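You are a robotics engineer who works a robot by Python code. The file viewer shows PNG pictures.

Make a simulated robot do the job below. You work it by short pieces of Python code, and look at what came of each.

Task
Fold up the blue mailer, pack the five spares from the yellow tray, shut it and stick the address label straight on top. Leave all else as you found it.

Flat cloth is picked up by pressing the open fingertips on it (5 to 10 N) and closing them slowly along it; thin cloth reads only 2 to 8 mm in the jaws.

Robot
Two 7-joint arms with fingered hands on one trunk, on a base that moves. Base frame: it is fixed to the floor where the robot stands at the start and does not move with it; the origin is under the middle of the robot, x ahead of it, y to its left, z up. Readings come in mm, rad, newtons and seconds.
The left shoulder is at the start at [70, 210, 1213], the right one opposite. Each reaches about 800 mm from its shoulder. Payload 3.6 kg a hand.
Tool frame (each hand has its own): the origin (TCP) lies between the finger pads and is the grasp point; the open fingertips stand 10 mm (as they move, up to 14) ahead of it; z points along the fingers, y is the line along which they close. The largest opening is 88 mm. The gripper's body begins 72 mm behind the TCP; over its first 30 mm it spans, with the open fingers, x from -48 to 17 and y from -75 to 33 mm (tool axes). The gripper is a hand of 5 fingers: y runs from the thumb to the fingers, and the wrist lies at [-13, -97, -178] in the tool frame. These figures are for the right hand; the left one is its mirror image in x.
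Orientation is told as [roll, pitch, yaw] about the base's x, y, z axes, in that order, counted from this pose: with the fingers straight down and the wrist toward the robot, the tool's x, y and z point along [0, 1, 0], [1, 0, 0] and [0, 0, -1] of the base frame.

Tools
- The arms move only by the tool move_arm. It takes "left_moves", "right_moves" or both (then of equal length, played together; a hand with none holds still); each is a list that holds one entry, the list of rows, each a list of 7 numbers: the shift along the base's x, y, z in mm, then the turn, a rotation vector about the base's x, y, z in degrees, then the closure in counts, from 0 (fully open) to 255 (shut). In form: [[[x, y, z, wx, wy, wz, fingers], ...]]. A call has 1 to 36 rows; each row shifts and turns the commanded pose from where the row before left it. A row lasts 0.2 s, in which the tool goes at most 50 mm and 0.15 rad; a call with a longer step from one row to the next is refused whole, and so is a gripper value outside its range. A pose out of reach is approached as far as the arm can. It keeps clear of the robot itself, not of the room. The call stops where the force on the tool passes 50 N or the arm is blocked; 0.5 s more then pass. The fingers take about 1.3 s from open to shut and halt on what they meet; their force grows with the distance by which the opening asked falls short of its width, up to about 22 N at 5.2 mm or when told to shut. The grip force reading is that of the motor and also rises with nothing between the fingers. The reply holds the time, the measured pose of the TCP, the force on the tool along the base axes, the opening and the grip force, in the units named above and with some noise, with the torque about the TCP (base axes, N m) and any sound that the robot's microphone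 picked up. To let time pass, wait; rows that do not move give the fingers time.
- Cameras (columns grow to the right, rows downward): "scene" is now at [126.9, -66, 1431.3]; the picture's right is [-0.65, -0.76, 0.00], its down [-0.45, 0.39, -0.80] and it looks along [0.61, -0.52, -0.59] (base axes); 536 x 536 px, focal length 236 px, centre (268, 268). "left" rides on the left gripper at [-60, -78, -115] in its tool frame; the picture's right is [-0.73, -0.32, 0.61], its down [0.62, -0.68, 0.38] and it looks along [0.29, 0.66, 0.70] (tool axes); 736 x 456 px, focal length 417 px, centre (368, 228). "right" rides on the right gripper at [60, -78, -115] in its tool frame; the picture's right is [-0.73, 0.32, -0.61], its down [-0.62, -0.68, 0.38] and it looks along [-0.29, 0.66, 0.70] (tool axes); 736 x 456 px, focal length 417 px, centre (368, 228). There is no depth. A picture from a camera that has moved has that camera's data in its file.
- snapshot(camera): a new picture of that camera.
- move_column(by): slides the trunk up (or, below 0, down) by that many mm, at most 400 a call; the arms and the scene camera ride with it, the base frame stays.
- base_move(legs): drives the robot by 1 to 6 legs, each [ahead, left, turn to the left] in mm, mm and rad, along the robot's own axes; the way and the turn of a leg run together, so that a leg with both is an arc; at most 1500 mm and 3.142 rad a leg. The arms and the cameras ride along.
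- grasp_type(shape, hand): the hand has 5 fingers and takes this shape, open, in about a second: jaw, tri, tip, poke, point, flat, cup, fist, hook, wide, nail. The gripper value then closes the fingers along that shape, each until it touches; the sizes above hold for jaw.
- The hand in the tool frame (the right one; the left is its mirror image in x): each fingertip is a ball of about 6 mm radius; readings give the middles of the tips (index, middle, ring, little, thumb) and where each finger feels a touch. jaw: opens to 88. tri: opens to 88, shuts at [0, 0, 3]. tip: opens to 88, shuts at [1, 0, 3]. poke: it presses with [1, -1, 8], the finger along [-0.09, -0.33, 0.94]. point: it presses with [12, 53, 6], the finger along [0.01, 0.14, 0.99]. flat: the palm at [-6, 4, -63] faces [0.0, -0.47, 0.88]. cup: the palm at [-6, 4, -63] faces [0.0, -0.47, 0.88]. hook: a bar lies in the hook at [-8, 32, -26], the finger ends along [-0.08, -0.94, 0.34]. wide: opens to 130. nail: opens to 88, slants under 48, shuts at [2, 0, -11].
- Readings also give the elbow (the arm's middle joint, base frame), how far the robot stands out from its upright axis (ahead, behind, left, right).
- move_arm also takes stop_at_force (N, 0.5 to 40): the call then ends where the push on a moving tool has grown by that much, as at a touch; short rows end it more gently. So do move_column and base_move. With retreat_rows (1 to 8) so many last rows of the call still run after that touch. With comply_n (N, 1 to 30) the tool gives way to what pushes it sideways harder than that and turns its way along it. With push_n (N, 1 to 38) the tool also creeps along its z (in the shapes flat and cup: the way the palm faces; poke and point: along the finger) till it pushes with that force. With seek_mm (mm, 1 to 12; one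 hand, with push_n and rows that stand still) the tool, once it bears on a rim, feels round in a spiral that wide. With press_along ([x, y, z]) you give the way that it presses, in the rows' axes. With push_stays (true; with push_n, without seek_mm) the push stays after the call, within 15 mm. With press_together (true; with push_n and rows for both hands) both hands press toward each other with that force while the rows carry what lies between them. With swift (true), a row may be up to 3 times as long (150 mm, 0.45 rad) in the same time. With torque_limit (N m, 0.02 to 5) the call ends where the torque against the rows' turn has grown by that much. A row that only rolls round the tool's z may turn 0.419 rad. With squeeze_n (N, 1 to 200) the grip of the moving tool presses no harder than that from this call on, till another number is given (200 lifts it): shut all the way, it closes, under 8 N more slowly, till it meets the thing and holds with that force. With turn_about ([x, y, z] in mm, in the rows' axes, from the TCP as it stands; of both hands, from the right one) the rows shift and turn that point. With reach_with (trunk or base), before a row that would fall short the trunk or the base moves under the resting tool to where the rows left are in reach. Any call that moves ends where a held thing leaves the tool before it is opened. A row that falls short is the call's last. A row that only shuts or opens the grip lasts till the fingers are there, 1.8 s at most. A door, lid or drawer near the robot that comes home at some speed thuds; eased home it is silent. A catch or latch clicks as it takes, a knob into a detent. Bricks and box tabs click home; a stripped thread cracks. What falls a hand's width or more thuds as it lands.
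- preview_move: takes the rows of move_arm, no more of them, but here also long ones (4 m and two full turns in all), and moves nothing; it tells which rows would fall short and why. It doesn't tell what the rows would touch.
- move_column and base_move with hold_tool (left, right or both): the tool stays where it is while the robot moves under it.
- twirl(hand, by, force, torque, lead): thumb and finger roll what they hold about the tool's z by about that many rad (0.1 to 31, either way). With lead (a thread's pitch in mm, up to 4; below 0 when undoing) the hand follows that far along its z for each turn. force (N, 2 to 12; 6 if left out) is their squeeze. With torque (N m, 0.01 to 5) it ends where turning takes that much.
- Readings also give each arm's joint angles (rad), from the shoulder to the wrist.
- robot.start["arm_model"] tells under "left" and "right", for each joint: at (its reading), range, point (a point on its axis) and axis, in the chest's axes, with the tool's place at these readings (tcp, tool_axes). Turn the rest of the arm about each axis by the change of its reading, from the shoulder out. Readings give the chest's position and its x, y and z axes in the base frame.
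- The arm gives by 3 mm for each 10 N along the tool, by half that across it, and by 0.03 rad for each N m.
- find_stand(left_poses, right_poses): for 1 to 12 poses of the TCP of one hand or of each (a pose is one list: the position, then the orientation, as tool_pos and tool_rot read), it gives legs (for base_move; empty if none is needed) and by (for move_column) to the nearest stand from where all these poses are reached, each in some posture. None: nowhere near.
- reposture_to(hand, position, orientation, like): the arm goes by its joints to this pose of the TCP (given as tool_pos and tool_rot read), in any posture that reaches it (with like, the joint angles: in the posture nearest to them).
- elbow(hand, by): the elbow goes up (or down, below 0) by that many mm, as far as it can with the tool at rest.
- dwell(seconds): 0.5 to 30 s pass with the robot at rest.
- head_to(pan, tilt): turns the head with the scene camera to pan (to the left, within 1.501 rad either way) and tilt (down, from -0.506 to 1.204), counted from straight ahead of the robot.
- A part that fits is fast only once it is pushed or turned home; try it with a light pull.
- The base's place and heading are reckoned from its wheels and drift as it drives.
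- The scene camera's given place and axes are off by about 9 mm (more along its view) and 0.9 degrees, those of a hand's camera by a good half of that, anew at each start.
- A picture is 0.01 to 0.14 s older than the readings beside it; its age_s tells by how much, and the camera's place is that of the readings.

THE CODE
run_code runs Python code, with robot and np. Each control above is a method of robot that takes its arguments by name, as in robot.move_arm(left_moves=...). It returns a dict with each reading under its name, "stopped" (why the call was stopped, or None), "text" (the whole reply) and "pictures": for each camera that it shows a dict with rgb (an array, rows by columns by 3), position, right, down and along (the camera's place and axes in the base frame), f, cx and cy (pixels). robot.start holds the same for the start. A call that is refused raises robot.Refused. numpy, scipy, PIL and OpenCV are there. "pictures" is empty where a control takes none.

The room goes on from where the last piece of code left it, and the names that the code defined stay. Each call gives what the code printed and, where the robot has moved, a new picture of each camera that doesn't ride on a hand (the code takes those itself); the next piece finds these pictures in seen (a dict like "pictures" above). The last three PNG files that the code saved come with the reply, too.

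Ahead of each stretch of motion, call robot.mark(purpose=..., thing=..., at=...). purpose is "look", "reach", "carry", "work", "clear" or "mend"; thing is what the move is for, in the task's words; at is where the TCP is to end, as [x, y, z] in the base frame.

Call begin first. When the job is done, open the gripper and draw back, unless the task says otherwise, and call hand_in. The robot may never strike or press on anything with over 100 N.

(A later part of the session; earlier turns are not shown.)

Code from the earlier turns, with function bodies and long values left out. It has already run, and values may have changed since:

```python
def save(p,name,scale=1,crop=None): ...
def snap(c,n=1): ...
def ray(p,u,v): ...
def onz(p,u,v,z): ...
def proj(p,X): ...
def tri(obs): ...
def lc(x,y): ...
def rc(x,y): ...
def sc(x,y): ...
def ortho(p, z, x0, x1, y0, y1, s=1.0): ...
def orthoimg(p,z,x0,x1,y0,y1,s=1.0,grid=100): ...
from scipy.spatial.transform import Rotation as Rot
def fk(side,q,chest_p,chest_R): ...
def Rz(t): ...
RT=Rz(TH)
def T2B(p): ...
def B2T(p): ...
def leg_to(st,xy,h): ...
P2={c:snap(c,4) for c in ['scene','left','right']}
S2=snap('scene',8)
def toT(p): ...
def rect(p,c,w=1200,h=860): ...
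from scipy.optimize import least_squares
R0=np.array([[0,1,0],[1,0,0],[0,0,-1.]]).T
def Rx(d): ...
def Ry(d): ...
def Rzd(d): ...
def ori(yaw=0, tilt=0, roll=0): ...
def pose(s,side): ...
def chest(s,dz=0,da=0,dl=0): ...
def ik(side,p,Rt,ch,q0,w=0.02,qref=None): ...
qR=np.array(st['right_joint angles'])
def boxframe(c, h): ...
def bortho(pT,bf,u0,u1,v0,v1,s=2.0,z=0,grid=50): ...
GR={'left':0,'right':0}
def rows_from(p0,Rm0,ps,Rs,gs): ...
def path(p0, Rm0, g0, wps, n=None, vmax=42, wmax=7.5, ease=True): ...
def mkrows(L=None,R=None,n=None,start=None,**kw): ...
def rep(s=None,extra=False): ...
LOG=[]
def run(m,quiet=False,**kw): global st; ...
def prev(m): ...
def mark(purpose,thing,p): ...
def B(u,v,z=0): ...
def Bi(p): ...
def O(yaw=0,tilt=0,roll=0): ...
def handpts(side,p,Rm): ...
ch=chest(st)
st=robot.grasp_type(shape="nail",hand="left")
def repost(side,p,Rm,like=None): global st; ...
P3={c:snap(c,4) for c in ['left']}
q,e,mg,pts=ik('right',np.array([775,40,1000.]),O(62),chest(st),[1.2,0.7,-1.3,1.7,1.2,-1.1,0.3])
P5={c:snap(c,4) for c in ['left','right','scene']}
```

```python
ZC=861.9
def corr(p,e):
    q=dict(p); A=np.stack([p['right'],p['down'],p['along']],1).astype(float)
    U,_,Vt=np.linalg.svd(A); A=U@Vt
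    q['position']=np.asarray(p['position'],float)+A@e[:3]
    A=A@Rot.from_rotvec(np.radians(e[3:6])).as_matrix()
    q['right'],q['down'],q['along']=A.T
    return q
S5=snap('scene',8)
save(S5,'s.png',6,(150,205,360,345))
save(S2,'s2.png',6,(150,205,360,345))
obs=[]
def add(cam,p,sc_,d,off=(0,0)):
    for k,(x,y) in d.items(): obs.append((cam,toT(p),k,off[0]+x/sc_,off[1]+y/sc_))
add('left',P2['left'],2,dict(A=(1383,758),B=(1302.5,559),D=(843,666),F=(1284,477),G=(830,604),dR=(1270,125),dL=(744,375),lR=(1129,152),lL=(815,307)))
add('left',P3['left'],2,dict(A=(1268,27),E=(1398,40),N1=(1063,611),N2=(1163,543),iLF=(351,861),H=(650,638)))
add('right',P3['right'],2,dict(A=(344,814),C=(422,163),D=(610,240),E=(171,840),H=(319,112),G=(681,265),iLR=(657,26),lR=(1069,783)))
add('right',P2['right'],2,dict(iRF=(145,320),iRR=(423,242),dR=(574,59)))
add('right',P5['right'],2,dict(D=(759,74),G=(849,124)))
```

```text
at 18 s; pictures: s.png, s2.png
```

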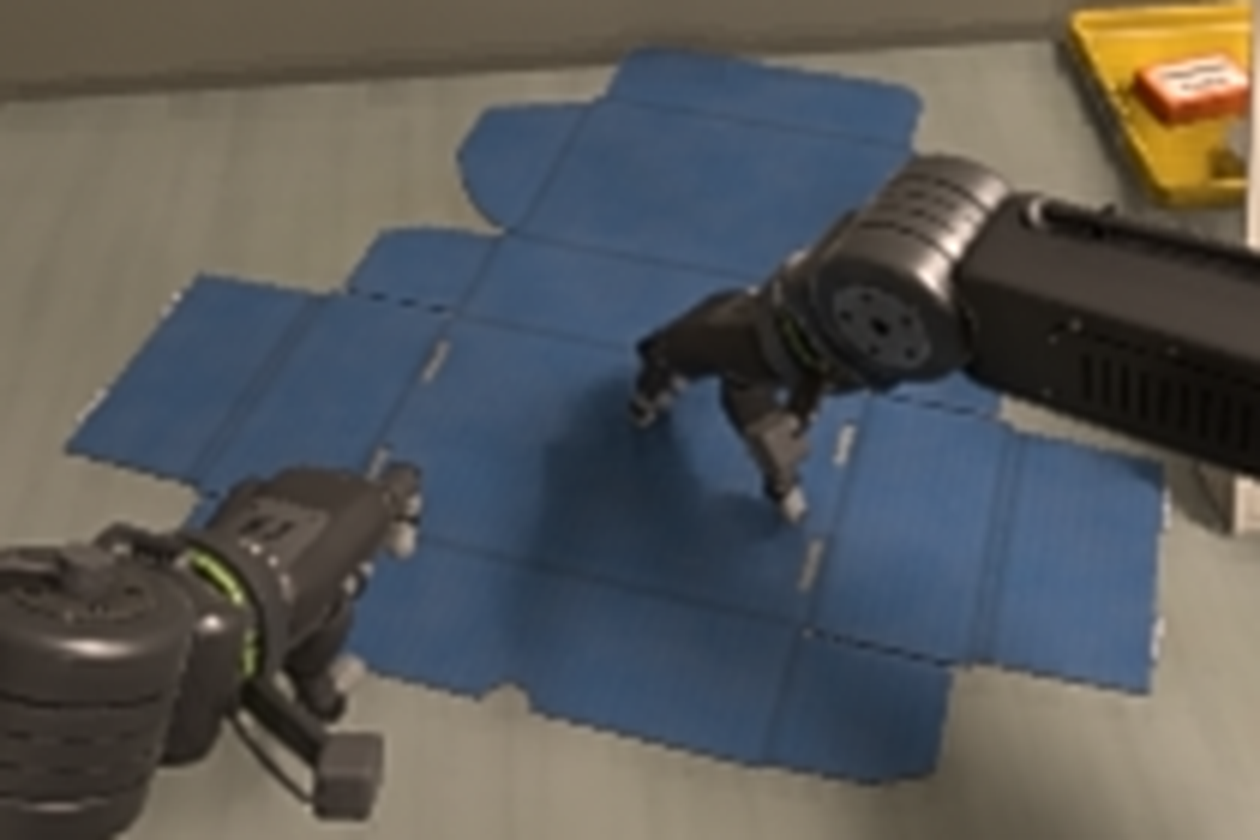

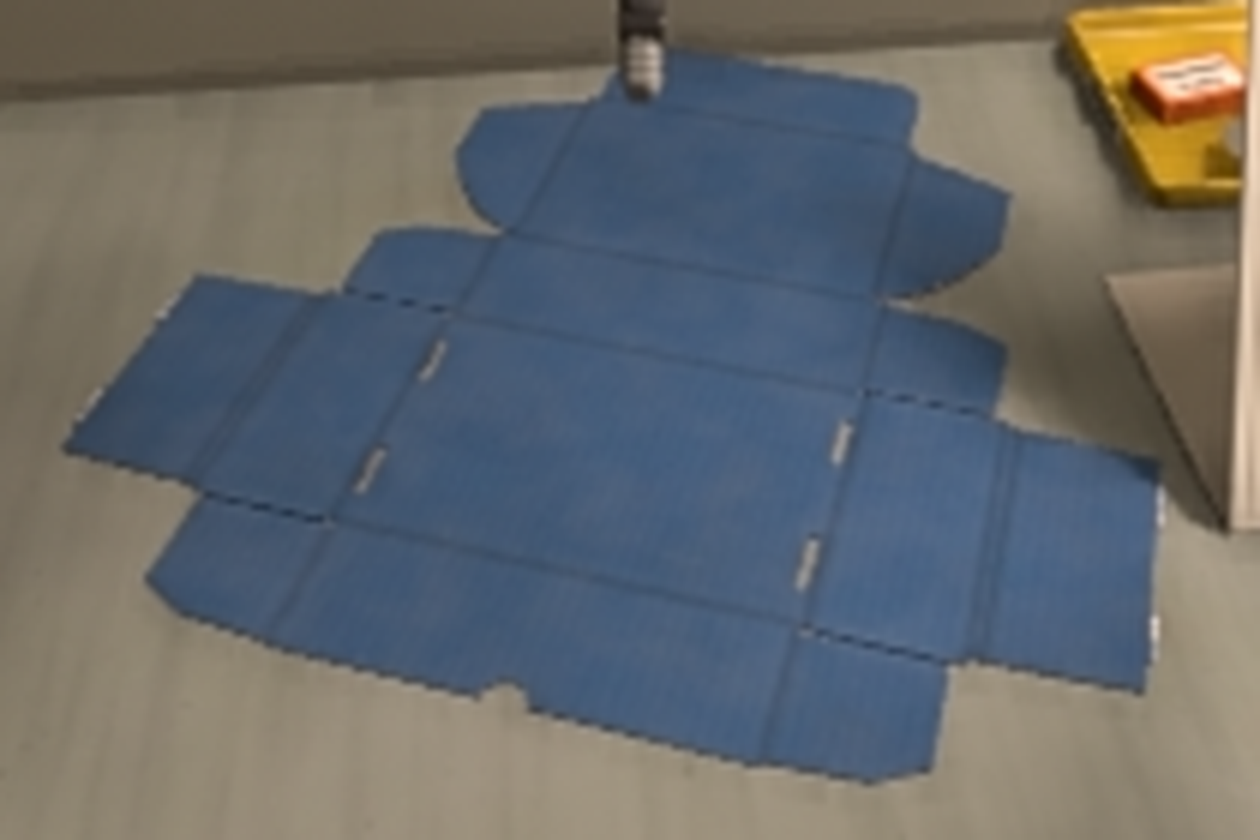

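```python
add('scene',S2,6,dict(A=(807,564),B=(841,442),C=(371,469),D=(433,359),E=(803,632),H=(329,521),G=(452,312),iLF=(63,450),iLR=(197,273),iRF=(1145,693),iRR=(1162,463),dR=(1012,195),dL=(483,107),N1=(480,696),N2=(527,709)),off=(150,205))
# fingertips (tool frame) seen by the hand cameras
def toolcam(side):
    s=1 if side=='right' else -1
    p=P5[side]; sP,sR=pose(st,side); q=toT(p)
    return dict(position=sR.T@(q['position']-sP),right=sR.T@q['right'],down=sR.T@q['down'],along=sR.T@q['along'],f=p['f'],cx=p['cx'],cy=p['cy'])
TC={s:toolcam(s) for s in ['left','right']}
print(TC)
tips=[('left',[-1.1,28.7,-11.5],670,470),('left',[-0.6,-29.0,-10.9],773,748),('left',[-5,49.5,1.4],700,412),('left',[8.5,50,3.5],653,456),('left',[23.3,49.5,-0.4],600,484),
      ('right',[5.2,48.8,2.5],775,410),('right',[-8.7,49.8,3.3],821,451),('right',[-22.4,49.7,0.2],876,481)]
def ptsmodel(g):
    su,sv,ju,jv,iu,iv,du,dv,lu,lv,nu,nv=g
    return dict(A=(su,-sv),B=(su,sv),C=(-su,-sv),D=(-su,sv),E=(ju,-jv),F=(ju,jv),G=(-ju,jv),H=(-ju,-jv),iLF=(-iu,-iv),iLR=(-iu,iv),iRF=(iu,-iv),iRR=(iu,iv),dR=(du,dv),dL=(-du,dv),lR=(lu,lv),lL=(-lu,lv),N1=(-nu,-nv),N2=(nu,-nv))
g0=np.array([113,40,117,77,274,71,174,270,110,299,10,150.])
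def res(x,show=False):
    E=dict(left=x[0:6],right=x[6:12],scene=x[12:18]); c,M=boxframe((x[18],x[19],ZC),x[20]); pm=ptsmodel(x[21:33]); r=[]
    for cam,p,k,u,v in obs:
        d=proj(corr(p,E[cam]),c+M@np.array([*pm[k],0]))-[u,v]
        if show: print(cam,k,d)
        r+=list(d/(0.4 if cam=='scene' else 1.2))
    for cam,t,u,v in tips:
        d=proj(corr(TC[cam],E[cam]),np.array(t))-[u/2,v/2]
        if show: print('tip',cam,d)
        r+=list(d/1.2)
    for cam,sp,sr in [('left',3.5,.35),('right',3.5,.35),('scene',6,.55)]: r+=list(E[cam][:3]/sp)+list(E[cam][3:]/sr)
    return np.array(r)
sol=least_squares(res,np.r_[np.zeros(18),821,116,-21.6,g0],loss='soft_l1')
x=sol.x; res(x,True)
CE=dict(left=x[0:6],right=x[6:12],scene=x[12:18]); print({k:np.round(v,2).tolist() for k,v in CE.items()}); print(x[18:21],x[21:])
```

```text
{'left': {'position': array([ -60.7,  -76.9, -115.2]), 'right': array([-0.7, -0.3,  0.6]), 'down': array([ 0.6, -0.7,  0.4]), 'along': array([0.3, 0.7, 0.7]), 'f': 416.7, 'cx': 368.0, 'cy': 228.0}, 'right': {'position': array([  59.9,  -78. , -116.1]), 'right': array([-0.7,  0.3, -0.6]), 'down': array([-0.6, -0.7,  0.4]), 'along': array([-0.3,  0.7,  0.7]), 'f': 416.7, 'cx': 368.0, 'cy': 228.0}}
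left A [0.2 0.4]
left B [0.3 0. ]
left D [ 0.3 -0.4]
left F [-0.9  0.7]
left G [ 0.7 -0.2]
left dR [1.  0.2]
left dL [-0.3  0.4]
left lR [-0.4 -0.8]
left lL [-0.5  0.2]
left A [-0.8  0.2]
left E [ 0.5 -0.8]
left N1 [-0.7 -0.1]
left N2 [-0.5  0.1]
left iLF [-0.7 -0.1]
left H [-0.4  0.3]
right A [-0.7  0.9]
right C [0.7 1.2]
right D [0.3 1.3]
right E [-0.4  0.1]
right H [-0.2  0.6]
right G [ 0.3 -0.2]
right iLR [0.2 1. ]
right lR [-0.9 -0.1]
right iRF [ 0.9 -0.8]
right iRR [ 0.4 -0.7]
right dR [ 0.5 -1.2]
right D [-0.4 -0. ]
right G [-1.2 -1.3]
scene A [0.2 0.1]
scene B [ 0.2 -0. ]
scene C [ 0.  -0.1]
scene D [0.1 0. ]
scene E [-0.6 -0.4]
scene H [0.3 0.3]
scene G [0.1 0.1]
scene iLF [-0.4 -0.4]
scene iLR [ 0.1 -0. ]
scene iRF [ 0.1 -0. ]
scene iRR [-0.2 -0.1]
scene dR [-0.1 -0.1]
scene dL [ 0.2 -0.1]
scene N1 [-0.1  0.4]
scene N2 [-0.1  0.2]
tip left [-0.2 -0.4]
tip left [ 1.1 -0.2]
tip left [-1.9  0.6]
tip left [ 2.8 -1. ]
tip left [0.8 2.8]
tip right [1.8 0.3]
tip right [ 0.5 -1.2]
tip right [-1.2  0. ]
{'left': [-1.04, 1.15, -0.27, -0.36, -0.12, -0.11], 'right': [-1.69, 1.58, 1.05, -0.48, 0.39, 0.52], 'scene': [2.66, 5.43, -4.11, -0.04, 0.44, 0.15]}
[821.9 120.5 -21.5] [114.1  40.7 118.2  78.2 274.6  70.2 174.4 269.1 109.2 299.2  11.1 151.3]
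at 18 s; pictures: none, as the robot has not moved
```

```python
ZT=860.0; BC=np.array([821.9,120.5,ZT]); BH=-21.5
def cam(name,n=3):
    return corr(toT(snap(name,n)),CE[name])
CMD={'left':(np.array([701.8,222.4,912.2]),pose(st,'left')[1]),'right':pose(st,'right')}
_mk=mkrows
def mk(L=None,R=None,n=None,**kw): return _mk(L=L,R=R,n=n,start=CMD,**kw)
def run(m,quiet=False,**kw):
    global st
    st=robot.move_arm(**m,**kw); LOG.append(st)
    for k in ['left','right']:
        if k+'_moves' in m:
            rows=m[k+'_moves'][0]; GR[k]=rows[-1][6]
            p,Rm=CMD[k]
            for r in rows:
                p=p+RT.T@np.array(r[:3]); Rm=Rot.from_rotvec(RT.T@np.radians(r[3:6])).as_matrix()@Rm
            pm,Rmm=pose(st,k)
            if st['stopped'] or any(x in kw for x in ('push_n','comply_n','turn_about')) or np.linalg.norm(pm-p)>8:
                CMD[k]=(pm,Rmm if st['stopped'] or 'comply_n' in kw else Rm)
            else: CMD[k]=(p,Rm)
            if not quiet: print('  cmd-meas',k,p-pm)
    if not quiet: rep()
    return st
def still(side,n): return {side+'_moves':[[[0,0,0,0,0,0,GR[side]]]*n]}
def tipw(side,i,s=None):
    s=s or st; p,Rm=pose(s,side); return p+Rm@np.array(s[side+'_fingertips'][i])
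def at(tip,p,Rm,g): return (np.asarray(p,float)-Rm@np.asarray(tip,float),Rm,g)
# thumb's last joint from the picture
c=corr(TC['left'],CE['left']); o,d=ray(c,812/2,847/2); print('thumb joint',o+d*(-7.5-o[0])/d[0])
o,d=ray(c,648/2,400/2); print('index joint',o+d*(-7.0-o[0])/d[0])
mark("work","hold down the floor of the blue mailer",pose(st,'right')[0])
run(still('right',4),push_n=10,push_stays=True)
TH_L=np.array([-0.6,-29.0,-10.9])
mark("reach","front wall of the blue mailer",at(TH_L,B(-52,-165,7),O(0,4),125)[0])
run(mk(L=[at(TH_L,B(-52,-166,15),O(0,4),125)]))
run(mk(L=[at(TH_L,B(-52,-166,2),O(0,4),125)],n=7,ease=False),stop_at_force=2.5)
print(st['left_fingertips'],Bi(tipw('left',4)),Bi(tipw('left',0)))
save(cam('left'),'l.png',2)
```

```text
thumb joint [ -7.5 -47.7 -23.5]
index joint [ -7.   37.6 -20.3]
  cmd-meas right [-1.2  1.5  0.5]
t 19.6 stopped: None
  left [701.1 221.6 912.6] yaw -21.6 tilt 14.6 roll -0.2 F [ 0.  -0.9 -0.7] gap 44.7 gf 0.0 q [1.61, 0.73, -2.17, 2.13, 0.19, -0.91, 1.73]
  right [812.2  65.3 871.2] yaw 40.7 tilt 1.0 roll -0.1 F [-2.3 -0.5  9.1] gap 87.6 gf 0.1 q [1.15, 0.53, -1.44, 1.38, 1.1, -0.76, 0.2]
  > left_mean force: [0.11, -0.02, -0.2]
  > right_mean force: [-1.95, -0.46, 7.5]
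  > right_still pressing with: 10
  > right_touch: [-, [-7.9, 52.3, 8.8], -, -, [-0.1, -50.0, 6.8]]
  > right joints allow a turn about the tool's z of: [2.094, -1.047]
  cmd-meas left [1.2 0.4 1.9]
t 20.6 stopped: None
  left [713.1 219.  864.2] yaw -21.7 tilt 4.0 roll 0.1 F [0.5 0.1 0.8] gap 44.7 gf 0.0 q [1.6, 0.6, -2.21, 1.92, 0.44, -0.78, 1.61]
  right [812.1  65.7 871.5] yaw 40.7 tilt 1.0 roll -0.3 F [-2.5 -1.8  9.7] gap 87.7 gf 0.2 q [1.15, 0.53, -1.44, 1.38, 1.1, -0.76, 0.2]
  > right_still pressing with: 10
  > right_touch: [-, [-7.6, 52.3, 10.0], -, -, [0.5, -50.7, 7.1]]
  > left joints allow a turn about the tool's z of: [2.618, -2.269]
  cmd-meas left [ 0.8  0.8 -4.8]
t 22.5 stopped: stopped in row 7 (left hand): the force on the tool changed by as much as was asked; the commanded pose now lies on the row's line, as far along as the tool got
  left [713.5 218.6 857.9] yaw -21.7 tilt 4.0 roll 0.2 F [-0.4  0.7  0.7] gap 44.6 gf 0.0 q [1.57, 0.59, -2.2, 1.9, 0.43, -0.78, 1.61]
  right [812.   65.4 871.4] yaw 40.7 tilt 1.0 roll -0.2 F [-3.  -2.4 10.8] gap 87.7 gf 0.1 q [1.15, 0.53, -1.44, 1.38, 1.1, -0.76, 0.2]
  > left_touch: [-, -, -, -, [3.3, -25.7, -3.7]]
  > right_still pressing with: 10
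  > right_touch: [-, [-8.5, 52.4, 8.3], -, -, [-0.1, -49.8, 7.2]]
  > left joints allow a turn about the tool's z of: [2.618, -2.269]
  > stopped in row 7 (left hand): the force on the tool changed by as much as was asked; the commanded pose now lies on the row's line, as far along as the tool got
[[-1.1, 28.7, -11.5], [7.7, -2.8, -39.6], [20.4, -6.0, -46.4], [30.5, -7.2, -52.2], [-0.6, -29.0, -10.9]] [ -51.  -166.4    6.8] [ -50.3 -108.9   11.3]
at 23 s; pictures: scene, l.png
```

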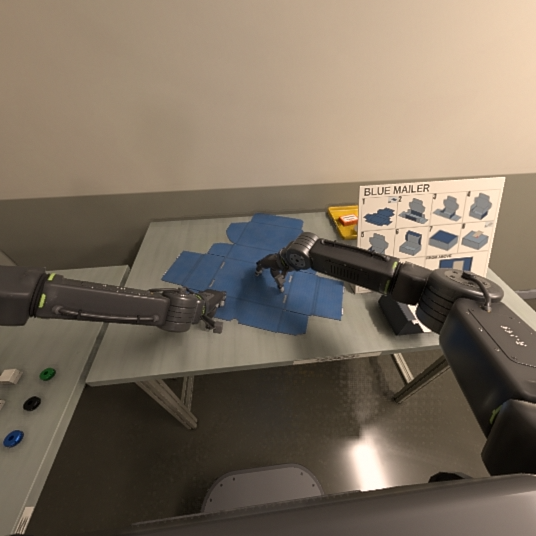

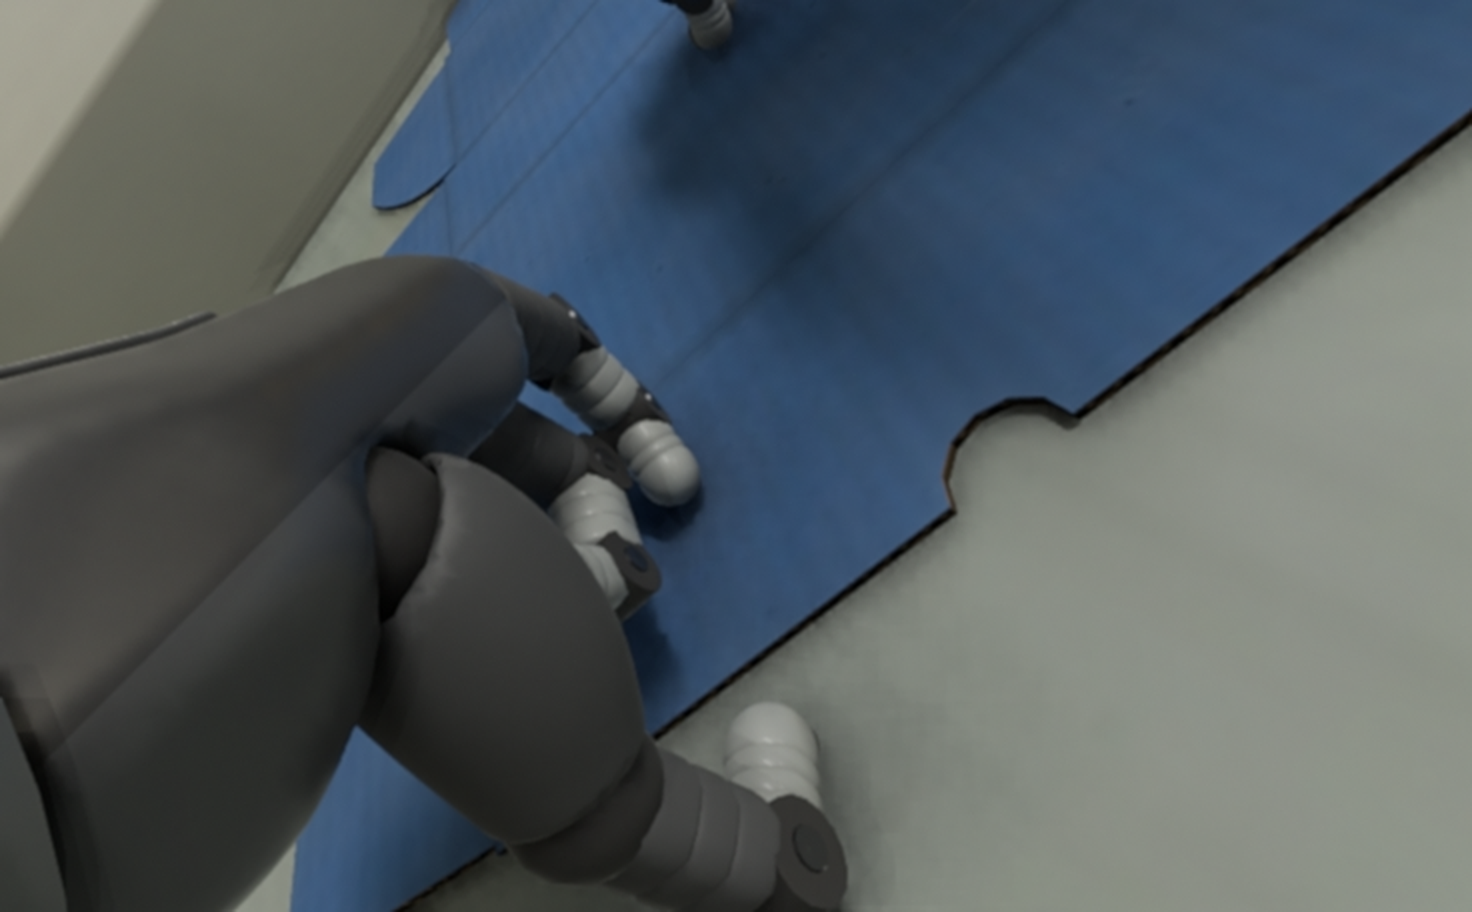

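```python
def dB(u,v,z): return B(u,v,z)-B(0,0,0)
def rel(side,steps,g=None):
    g=GR[side] if g is None else g
    return {side+'_moves':[[[float(x) for x in RT@dB(*s)]+[0,0,0,g] for s in steps]]}
def Fb(side): return boxframe(BC,BH)[1].T@B2T(st[side+'_contact_force'])
mark("work","front wall of the blue mailer",CMD['left'][0]+dB(0,14,0))
run(rel('left',[(0,3,0)]*3+[(0,1.5,0)]*3),push_n=2.5)
print(st['left_fingertips'],Bi(tipw('left',4)),Fb('left'),Fb('right'))
save(cam('left'),'l.png',2)
```

```text
cmd-meas left [-0.5 -0.6 -0.4]
t 24.1 stopped: None
  left [726.6 214.2 858.3] yaw -21.7 tilt 4.0 roll 0.2 F [-0.2  0.   0.2] gap 44.6 gf 0.1 q [1.57, 0.57, -2.2, 1.86, 0.46, -0.76, 1.59]
  right [812.1  65.6 871.3] yaw 40.7 tilt 1.0 roll -0.2 F [-1.9 -1.5  9.9] gap 87.7 gf 0.0 q [1.15, 0.53, -1.44, 1.38, 1.1, -0.76, 0.2]
  > left_touch: [-, -, -, -, [2.8, -26.4, -3.5]]
  > right_still pressing with: 10
  > right_touch: [-, [-8.8, 53.1, 8.6], -, -, [-0.1, -50.1, 6.5]]
  > left joints allow a turn about the tool's z of: [2.443, -2.443]
[[-1.1, 28.7, -11.5], [7.7, -2.8, -39.6], [20.4, -6.0, -46.4], [30.5, -7.2, -52.2], [-0.6, -29.0, -10.9]] [ -51.7 -152.7    7.2] [ 0.1 -0.2  0.2] [ 2.  -1.2  9.9]
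at 24 s; pictures: scene, l.png
```

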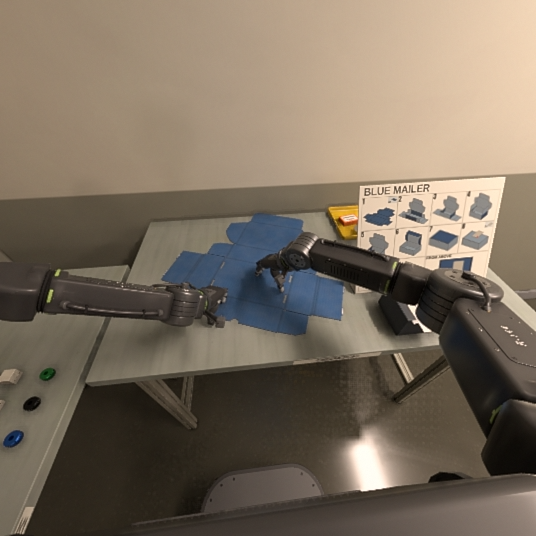

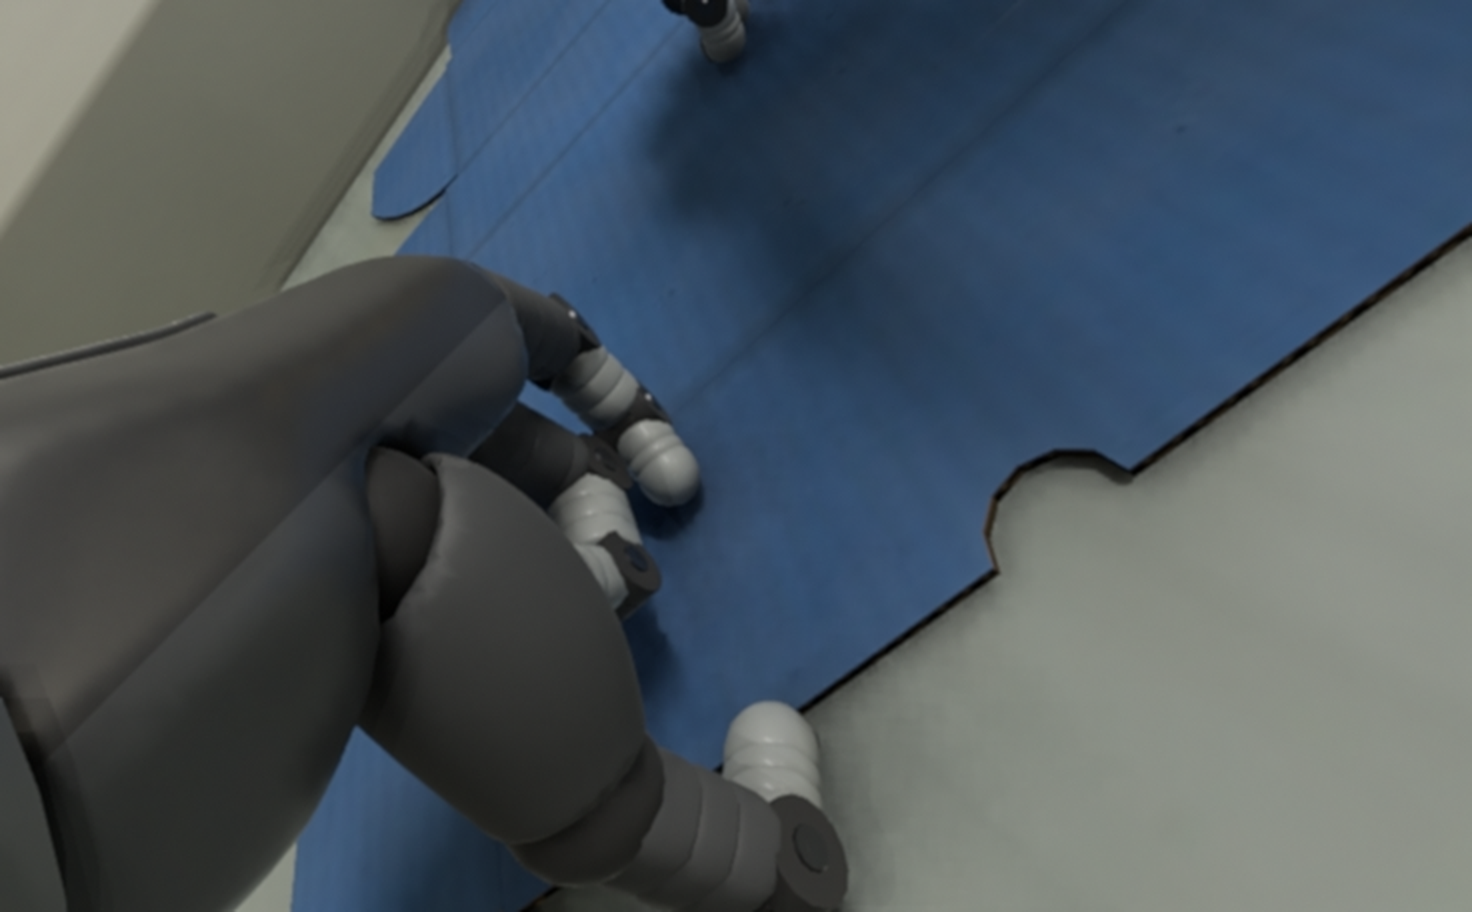

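```python
c=cam('left',6)
for pt in [(996,570),(1133,469),(805,706),(1470,226),(540,893)]: print(Bi(onz(c,pt[0]/2,pt[1]/2,ZC)))
save(c,'l.png',7,(320,310,470,420))
p,Rm=pose(st,'left'); print(Bi(p+Rm@np.array([0,-26,-3.6])))
for s in LOG[-2:]: print(s['text'])
```

```text
[ -11.4 -148.7    1.9]
[  11.1 -148.3    1.9]
[ -47.2 -148.7    1.9]
[  56.7 -148.1    1.9]
[-109.2 -148.3    1.9]
[ -52.3 -149.2    0.1]
time_s: 22.5
left_tool_pos: [741.8, -81.5, 857.9]
left_tool_rot: [0.004, -0.069, -0.785]
left_contact_force: [-0.1, 0.8, 0.7]
left_wrist_torque: [0.04, 0.03, -0.01]
left_finger_gap: 44.6
left_grasp_force: 0.0
left_shape: nail
left_fingertips: [[-1.1, 28.7, -11.5], [7.7, -2.8, -39.6], [20.4, -6.0, -46.4], [30.5, -7.2, -52.2], [-0.6, -29.0, -10.9]]
left_touch: [-, -, -, -, [3.3, -25.7, -3.7]]
left_joint angles: [1.574, 0.592, -2.204, 1.904, 0.431, -0.778, 1.611]
left_elbow: [696.7, 241.2, 1197.0]
right_tool_pos: [771.7, -261.1, 871.4]
right_tool_rot: [-0.004, -0.018, 0.303]
right_contact_force: [-3.7, -1.0, 10.8]
right_still pressing with: 10
right_wrist_torque: [0.09, -0.49, -0.01]
right_finger_gap: 87.7
right_grasp_force: 0.1
right_shape: jaw
right_fingertips: [[5.2, 48.8, 2.5], [-9.2, 49.8, 2.5], [-22.4, 49.7, 0.2], [-36.2, 47.7, -16.1], [-0.5, -50.7, 0.9]]
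right_touch: [-, [-8.5, 52.4, 8.3], -, -, [-0.1, -49.8, 7.2]]
right_joint angles: [1.148, 0.534, -1.44, 1.381, 1.103, -0.759, 0.199]
right_elbow: [408.9, -398.6, 1102.0]
left joints allow a turn about the tool's z of: [2.618, -2.269]
trunk travel left (down, up): [-749.0, 191.0]
robot x, y, heading: [240.6, 44.6, -0.411]
stands out: [674.0, 267.0, 436.0, 412.0]
chest position: [244.0, 42.7, 1213.5]
chest axes: [[0.918, -0.3966, -0.0011], [0.3966, 0.918, 0.0002], [0.0009, -0.0006, 1.0]]
head pan, tilt: [-0.101, 0.799]
stopped in row 7 (left hand): the force on the tool changed by as much as was asked; the commanded pose now lies on the row's line, as far along as the tool got
time_s: 24.1
left_tool_pos: [752.1, -90.7, 858.3]
left_tool_rot: [0.004, -0.069, -0.785]
left_contact_force: [-0.2, 0.1, 0.2]
left_wrist_torque: [0.07, 0.03, 0.03]
left_finger_gap: 44.6
left_grasp_force: 0.1
left_shape: nail
left_fingertips: [[-1.1, 28.7, -11.5], [7.7, -2.8, -39.6], [20.4, -6.0, -46.4], [30.5, -7.2, -52.2], [-0.6, -29.0, -10.9]]
left_touch: [-, -, -, -, [2.8, -26.4, -3.5]]
left_joint angles: [1.574, 0.567, -2.197, 1.855, 0.463, -0.756, 1.59]
left_elbow: [697.6, 234.5, 1193.0]
right_tool_pos: [771.8, -261.0, 871.3]
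right_tool_rot: [-0.004, -0.018, 0.303]
right_contact_force: [-2.3, -0.6, 9.9]
right_still pressing with: 10
right_wrist_torque: [0.07, -0.48, -0.01]
right_finger_gap: 87.7
right_grasp_force: 0.0
right_shape: jaw
right_fingertips: [[5.2, 48.8, 2.5], [-9.2, 49.8, 2.5], [-22.4, 49.7, 0.2], [-36.2, 47.7, -16.1], [-0.5, -50.7, 0.9]]
right_touch: [-, [-8.8, 53.1, 8.6], -, -, [-0.1, -50.1, 6.5]]
right_joint angles: [1.148, 0.532, -1.44, 1.381, 1.103, -0.759, 0.199]
right_elbow: [408.2, -396.0, 1103.7]
left joints allow a turn about the tool's z of: [2.443, -2.443]
trunk travel left (down, up): [-749.0, 191.0]
robot x, y, heading: [240.6, 44.6, -0.411]
stands out: [674.0, 267.0, 429.0, 412.0]
chest position: [244.2, 42.6, 1213.5]
chest axes: [[0.918, -0.3966, -0.0013], [0.3966, 0.918, 0.0002], [0.0011, -0.0007, 1.0]]
head pan, tilt: [-0.101, 0.799]
at 24 s; pictures: l.png
```

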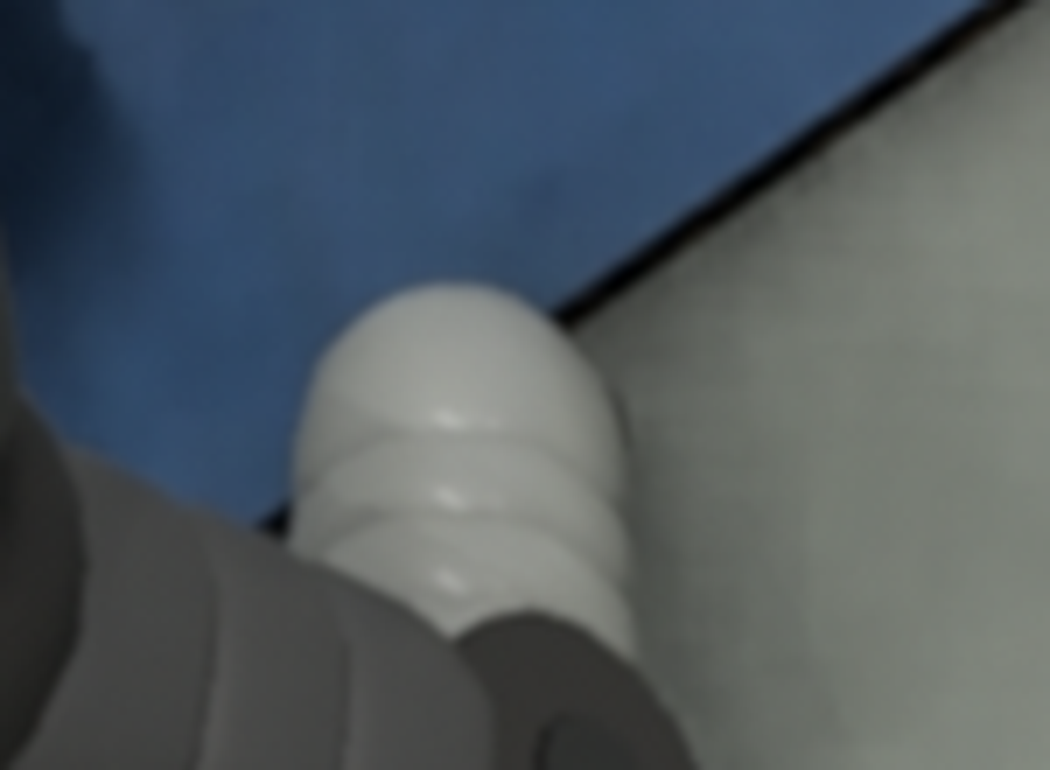

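```python
run(rel('left',[(0,1,0)]*4+[(0,0,0)]*2),push_n=2.5)
print(st['left_fingertips'],Bi(tipw('left',4)),Fb('left'),Fb('right'))
c=cam('left',4); save(c,'l.png',2)
```

```text
cmd-meas left [ 3.7 -0.6 -0.1]
t 26.0 stopped: None
  left [726.7 213.3 858.4] yaw -21.7 tilt 4.0 roll 0.1 F [-7.7  2.7  1.8] gap 45.4 gf 0.1 q [1.57, 0.56, -2.19, 1.84, 0.47, -0.74, 1.58]
  right [810.7  66.2 872.4] yaw 40.5 tilt 1.0 roll -0.3 F [-1.3 -2.8  9.5] gap 87.6 gf 0.1 q [1.15, 0.53, -1.44, 1.38, 1.1, -0.76, 0.2]
  > left_mean force: [-4.35, 4.9, 2.1]
  > left_touch: [-, -, -, -, [1.0, -26.0, -6.1]]
  > right_mean force: [-2.06, -1.05, 9.76]
  > right_still pressing with: 10
  > right_touch: [-, [-8.9, 54.2, 10.0], -, -, -]
  > left joints allow a turn about the tool's z of: [2.443, -2.443]
[[-1.1, 28.7, -11.5], [7.7, -2.8, -39.6], [20.4, -6.0, -46.4], [30.5, -7.2, -52.2], [0.6, -29.6, -10.6]] [ -52.1 -152.9    6.9] [ 0.3 -8.1  1.8] [ 3.1 -0.2  9.5]
at 26 s; pictures: scene, l.png
```

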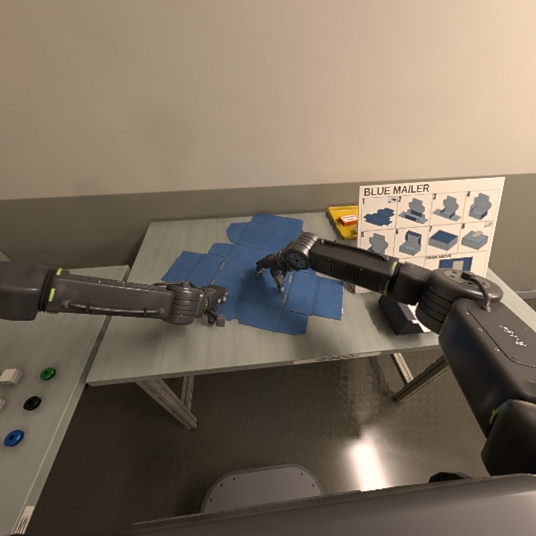

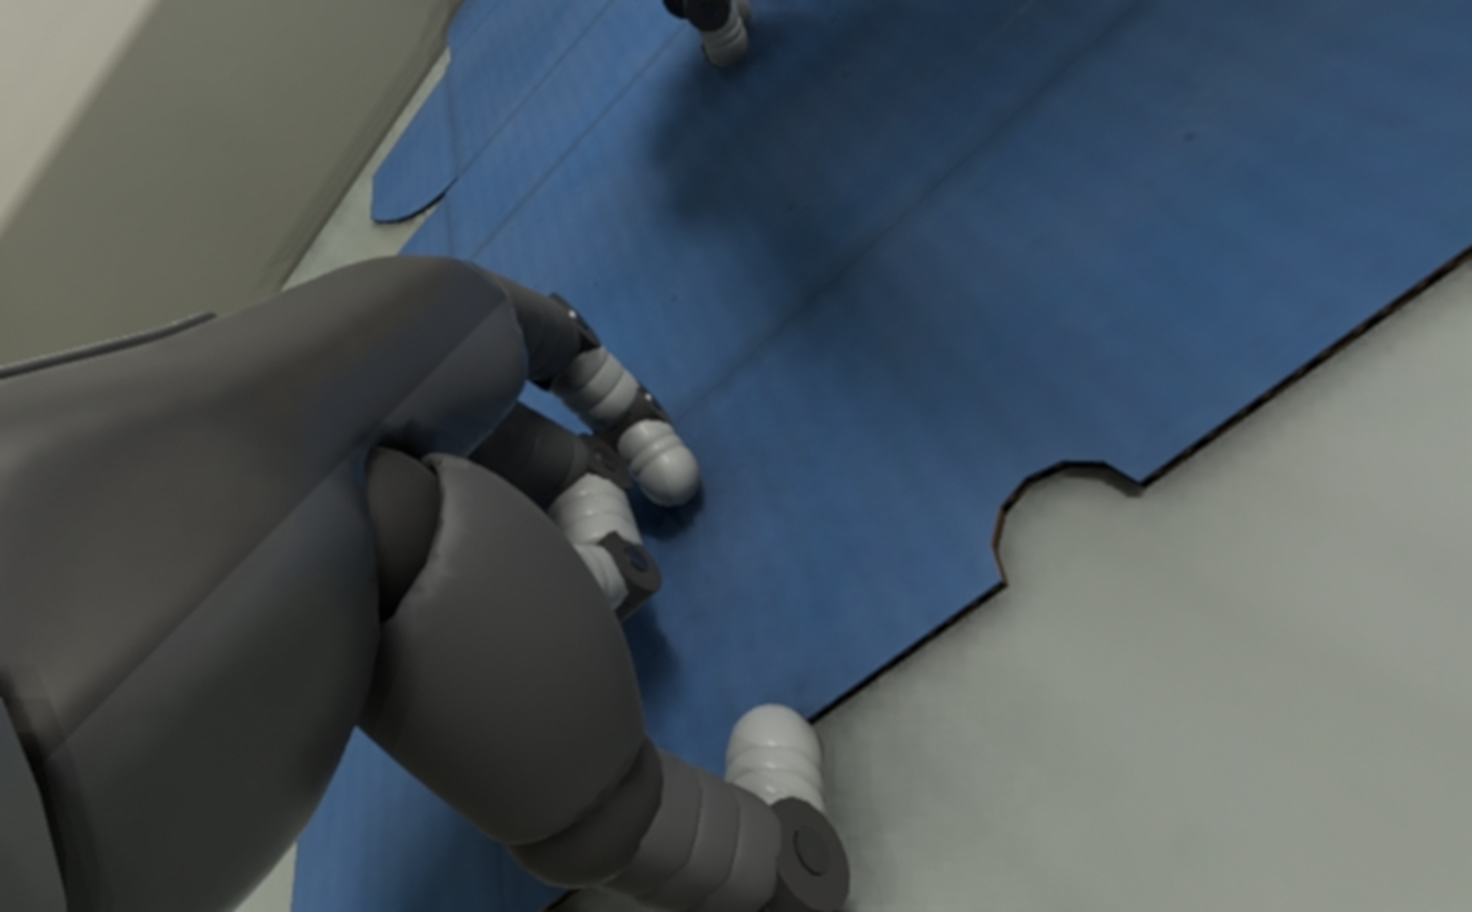

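```python
run(rel('left',[(0,0.1,1.5)]*2+[(0,0.3,2.5)]*3))
print(st['left_fingertips'],Bi(tipw('left',4)),Fb('left'),Fb('right'))
c=cam('left',4); save(c,'l.png',2)
```

```text
cmd-meas left [-0.8  0.   2.2]
t 27.6 stopped: None
  left [728.5 212.9 866.7] yaw -21.6 tilt 3.8 roll 0.1 F [-10.    3.8  -1.4] gap 44.7 gf 0.1 q [1.59, 0.57, -2.19, 1.86, 0.5, -0.75, 1.57]
  right [810.8  66.4 872.5] yaw 40.5 tilt 1.0 roll -0.3 F [-0.1 -1.   9.3] gap 87.6 gf 0.1 q [1.15, 0.53, -1.44, 1.38, 1.1, -0.76, 0.2]
  > left_touch: [-, -, -, -, [1.9, -26.1, -3.4]]
  > right_still pressing with: 10
  > right_touch: [-, [-8.0, 53.5, 9.6], -, -, -]
  > left joints allow a turn about the tool's z of: [0.698, -2.269]
[[-1.1, 28.7, -11.5], [7.7, -2.8, -39.6], [20.4, -6.0, -46.4], [30.5, -7.2, -52.2], [0.6, -29.6, -10.6]] [ -52.4 -151.    15.3] [  0.1 -10.7  -1.4] [1.  0.3 9.3]
at 28 s; pictures: scene, l.png
```

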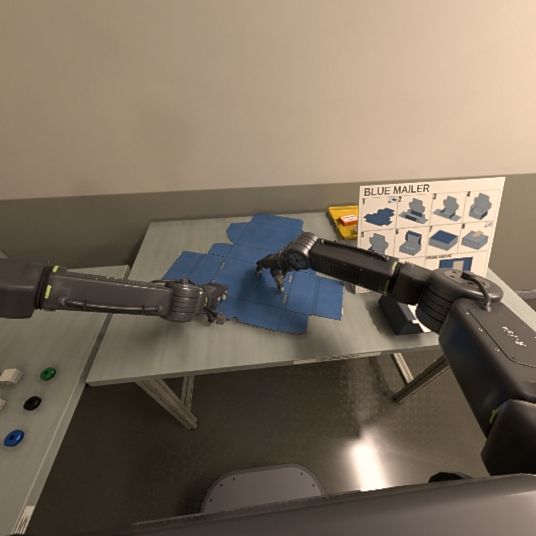

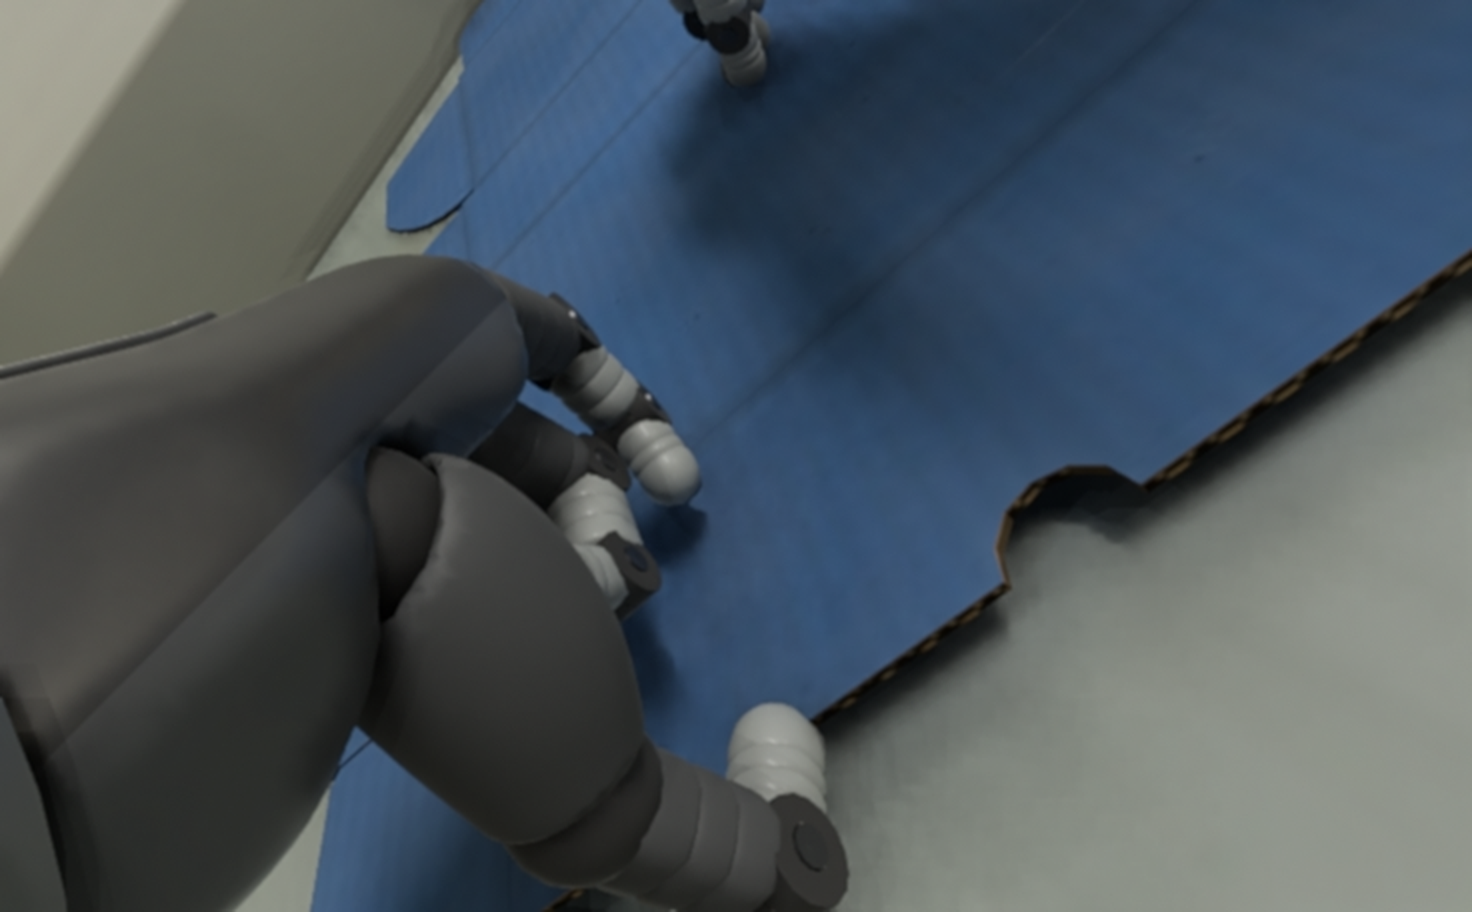

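```python
def arcsteps(ths,Rs):
    pts=np.array([(0,-r*np.cos(np.radians(t)),r*np.sin(np.radians(t))) for t,r in zip(ths,Rs)])
    return np.diff(pts,axis=0)
mark("work","front wall of the blue mailer",CMD['left'][0]+dB(0,95,60))
run(rel('left',arcsteps(np.linspace(9,55,7),np.linspace(71.3,72.8,7))))
print(st['left_fingertips'],Bi(tipw('left',4)),Fb('left'),Fb('right'))
c=cam('left',4); save(c,'l.png',2)
```

```text
cmd-meas left [ 0.1  0.2 -0.7]
t 29.5 stopped: None
  left [754.3 202.3 918.1] yaw -21.7 tilt 3.7 roll 0.2 F [-9.2  4.7  9.1] gap 44.0 gf 0.1 q [1.74, 0.52, -2.19, 1.82, 0.72, -0.71, 1.46]
  right [810.6  66.1 872.6] yaw 40.5 tilt 1.2 roll -0.3 F [-1.3 -2.  11. ] gap 83.1 gf 0.1 q [1.14, 0.53, -1.44, 1.37, 1.1, -0.76, 0.2]
  > left_touch: [-, -, -, -, [3.2, -22.8, -4.5]]
  > right_still pressing with: 10
  > right_touch: [-, [-7.8, 52.8, 10.4], -, -, -]
  > left joints allow a turn about the tool's z of: [0.524, -2.094]
[[-1.1, 28.7, -11.5], [7.7, -2.8, -39.6], [20.4, -6.0, -46.4], [30.5, -7.2, -52.2], [0.5, -26.4, -11.8]] [ -51.8 -119.9   68.2] [ -1.  -10.3   9.1] [ 2.3 -0.5 11. ]
at 29 s; pictures: scene, l.png
```

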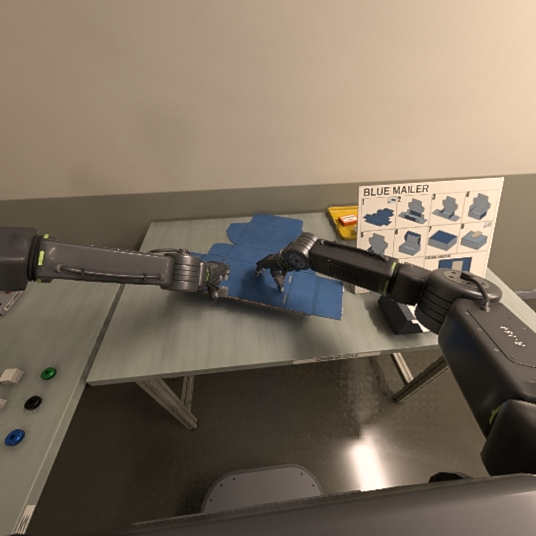

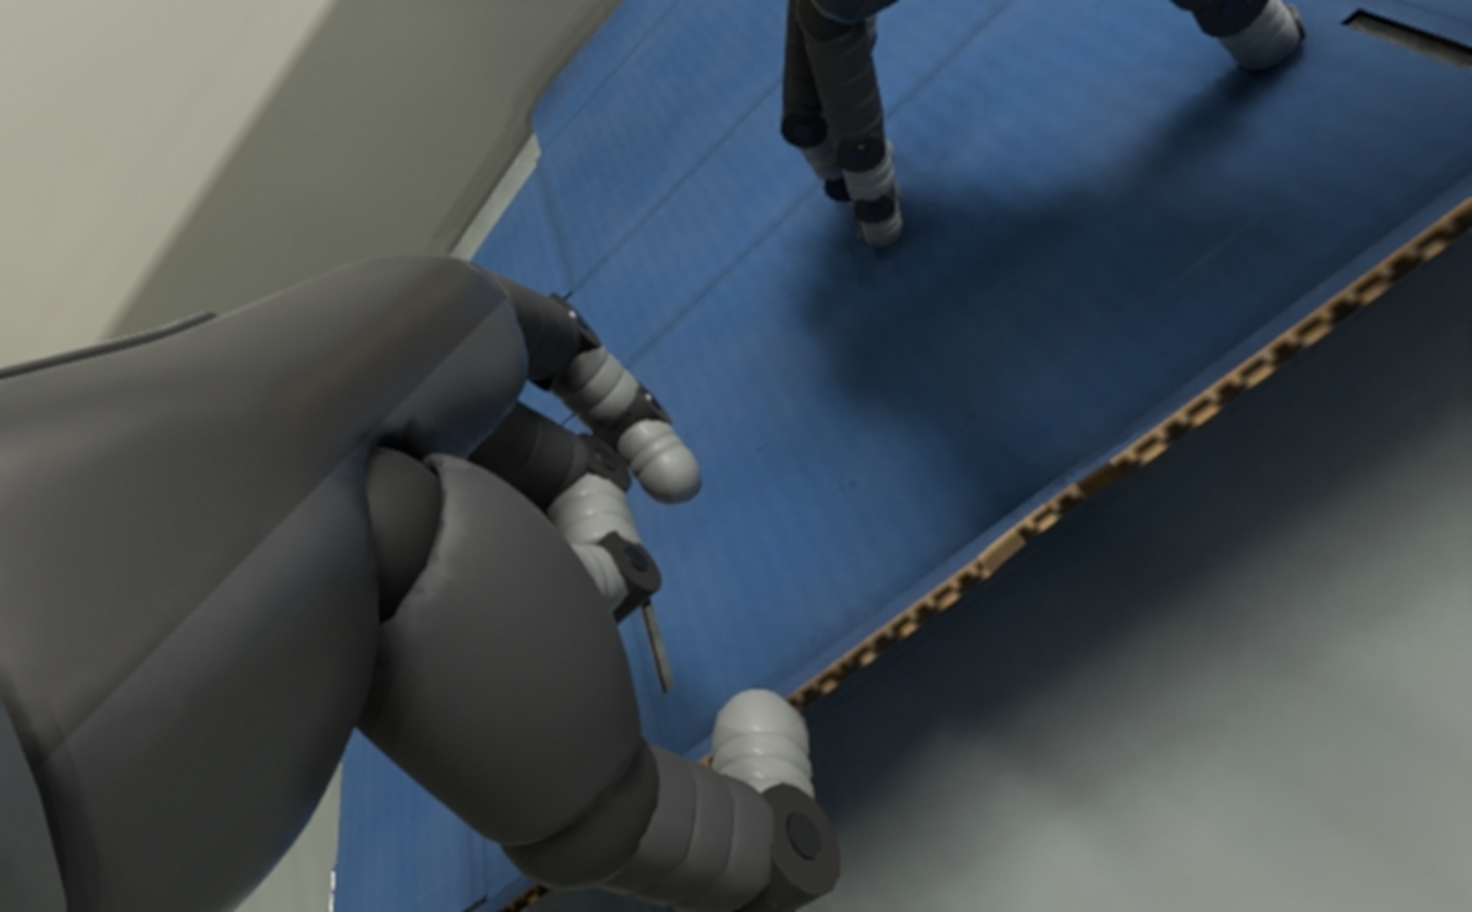

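```python
run(rel('left',arcsteps(np.linspace(55,115,8),np.linspace(72.8,73.6,8))))
print(st['left_fingertips'],Bi(tipw('left',4)),Fb('left'),Fb('right'),st['right_fingertips'])
c=cam('left',4); save(c,'l.png',2)
c=cam('right',4); save(c,'r.png',2)
```

```text
cmd-meas left [-1.6  2.6 -2.9]
t 31.5 stopped: None
  left [823.8 173.2 927.4] yaw -21.7 tilt 3.6 roll 0.2 F [0.5 1.4 9.8] gap 44.1 gf 0.1 q [1.7, 0.36, -2.15, 1.48, 0.99, -0.61, 1.2]
  right [810.7  67.3 871.3] yaw 40.5 tilt 1.3 roll -0.2 F [-1.  -1.5 10.4] gap 81.9 gf 0.1 q [1.14, 0.53, -1.44, 1.37, 1.1, -0.75, 0.2]
  > left_touch: [-, -, -, -, [3.9, -29.0, -6.5]]
  > right_still pressing with: 10
  > right_touch: [-, [-8.0, 51.8, 10.3], -, -, -]
  > left joints allow a turn about the tool's z of: [0.175, -1.745]
[[-1.1, 28.7, -11.5], [7.7, -2.8, -39.6], [20.4, -6.0, -46.4], [30.5, -7.2, -52.2], [1.1, -28.2, -12.0]] [-50.8 -46.4  77.6] [-1.5 -0.1  9.8] [ 1.8 -0.4 10.4] [[5.2, 48.8, 2.5], [-8.3, 50.6, 3.8], [-22.4, 49.7, 0.2], [-36.2, 47.7, -16.1], [-0.5, -50.7, 0.9]]
at 32 s; pictures: scene, l.png, r.png
```

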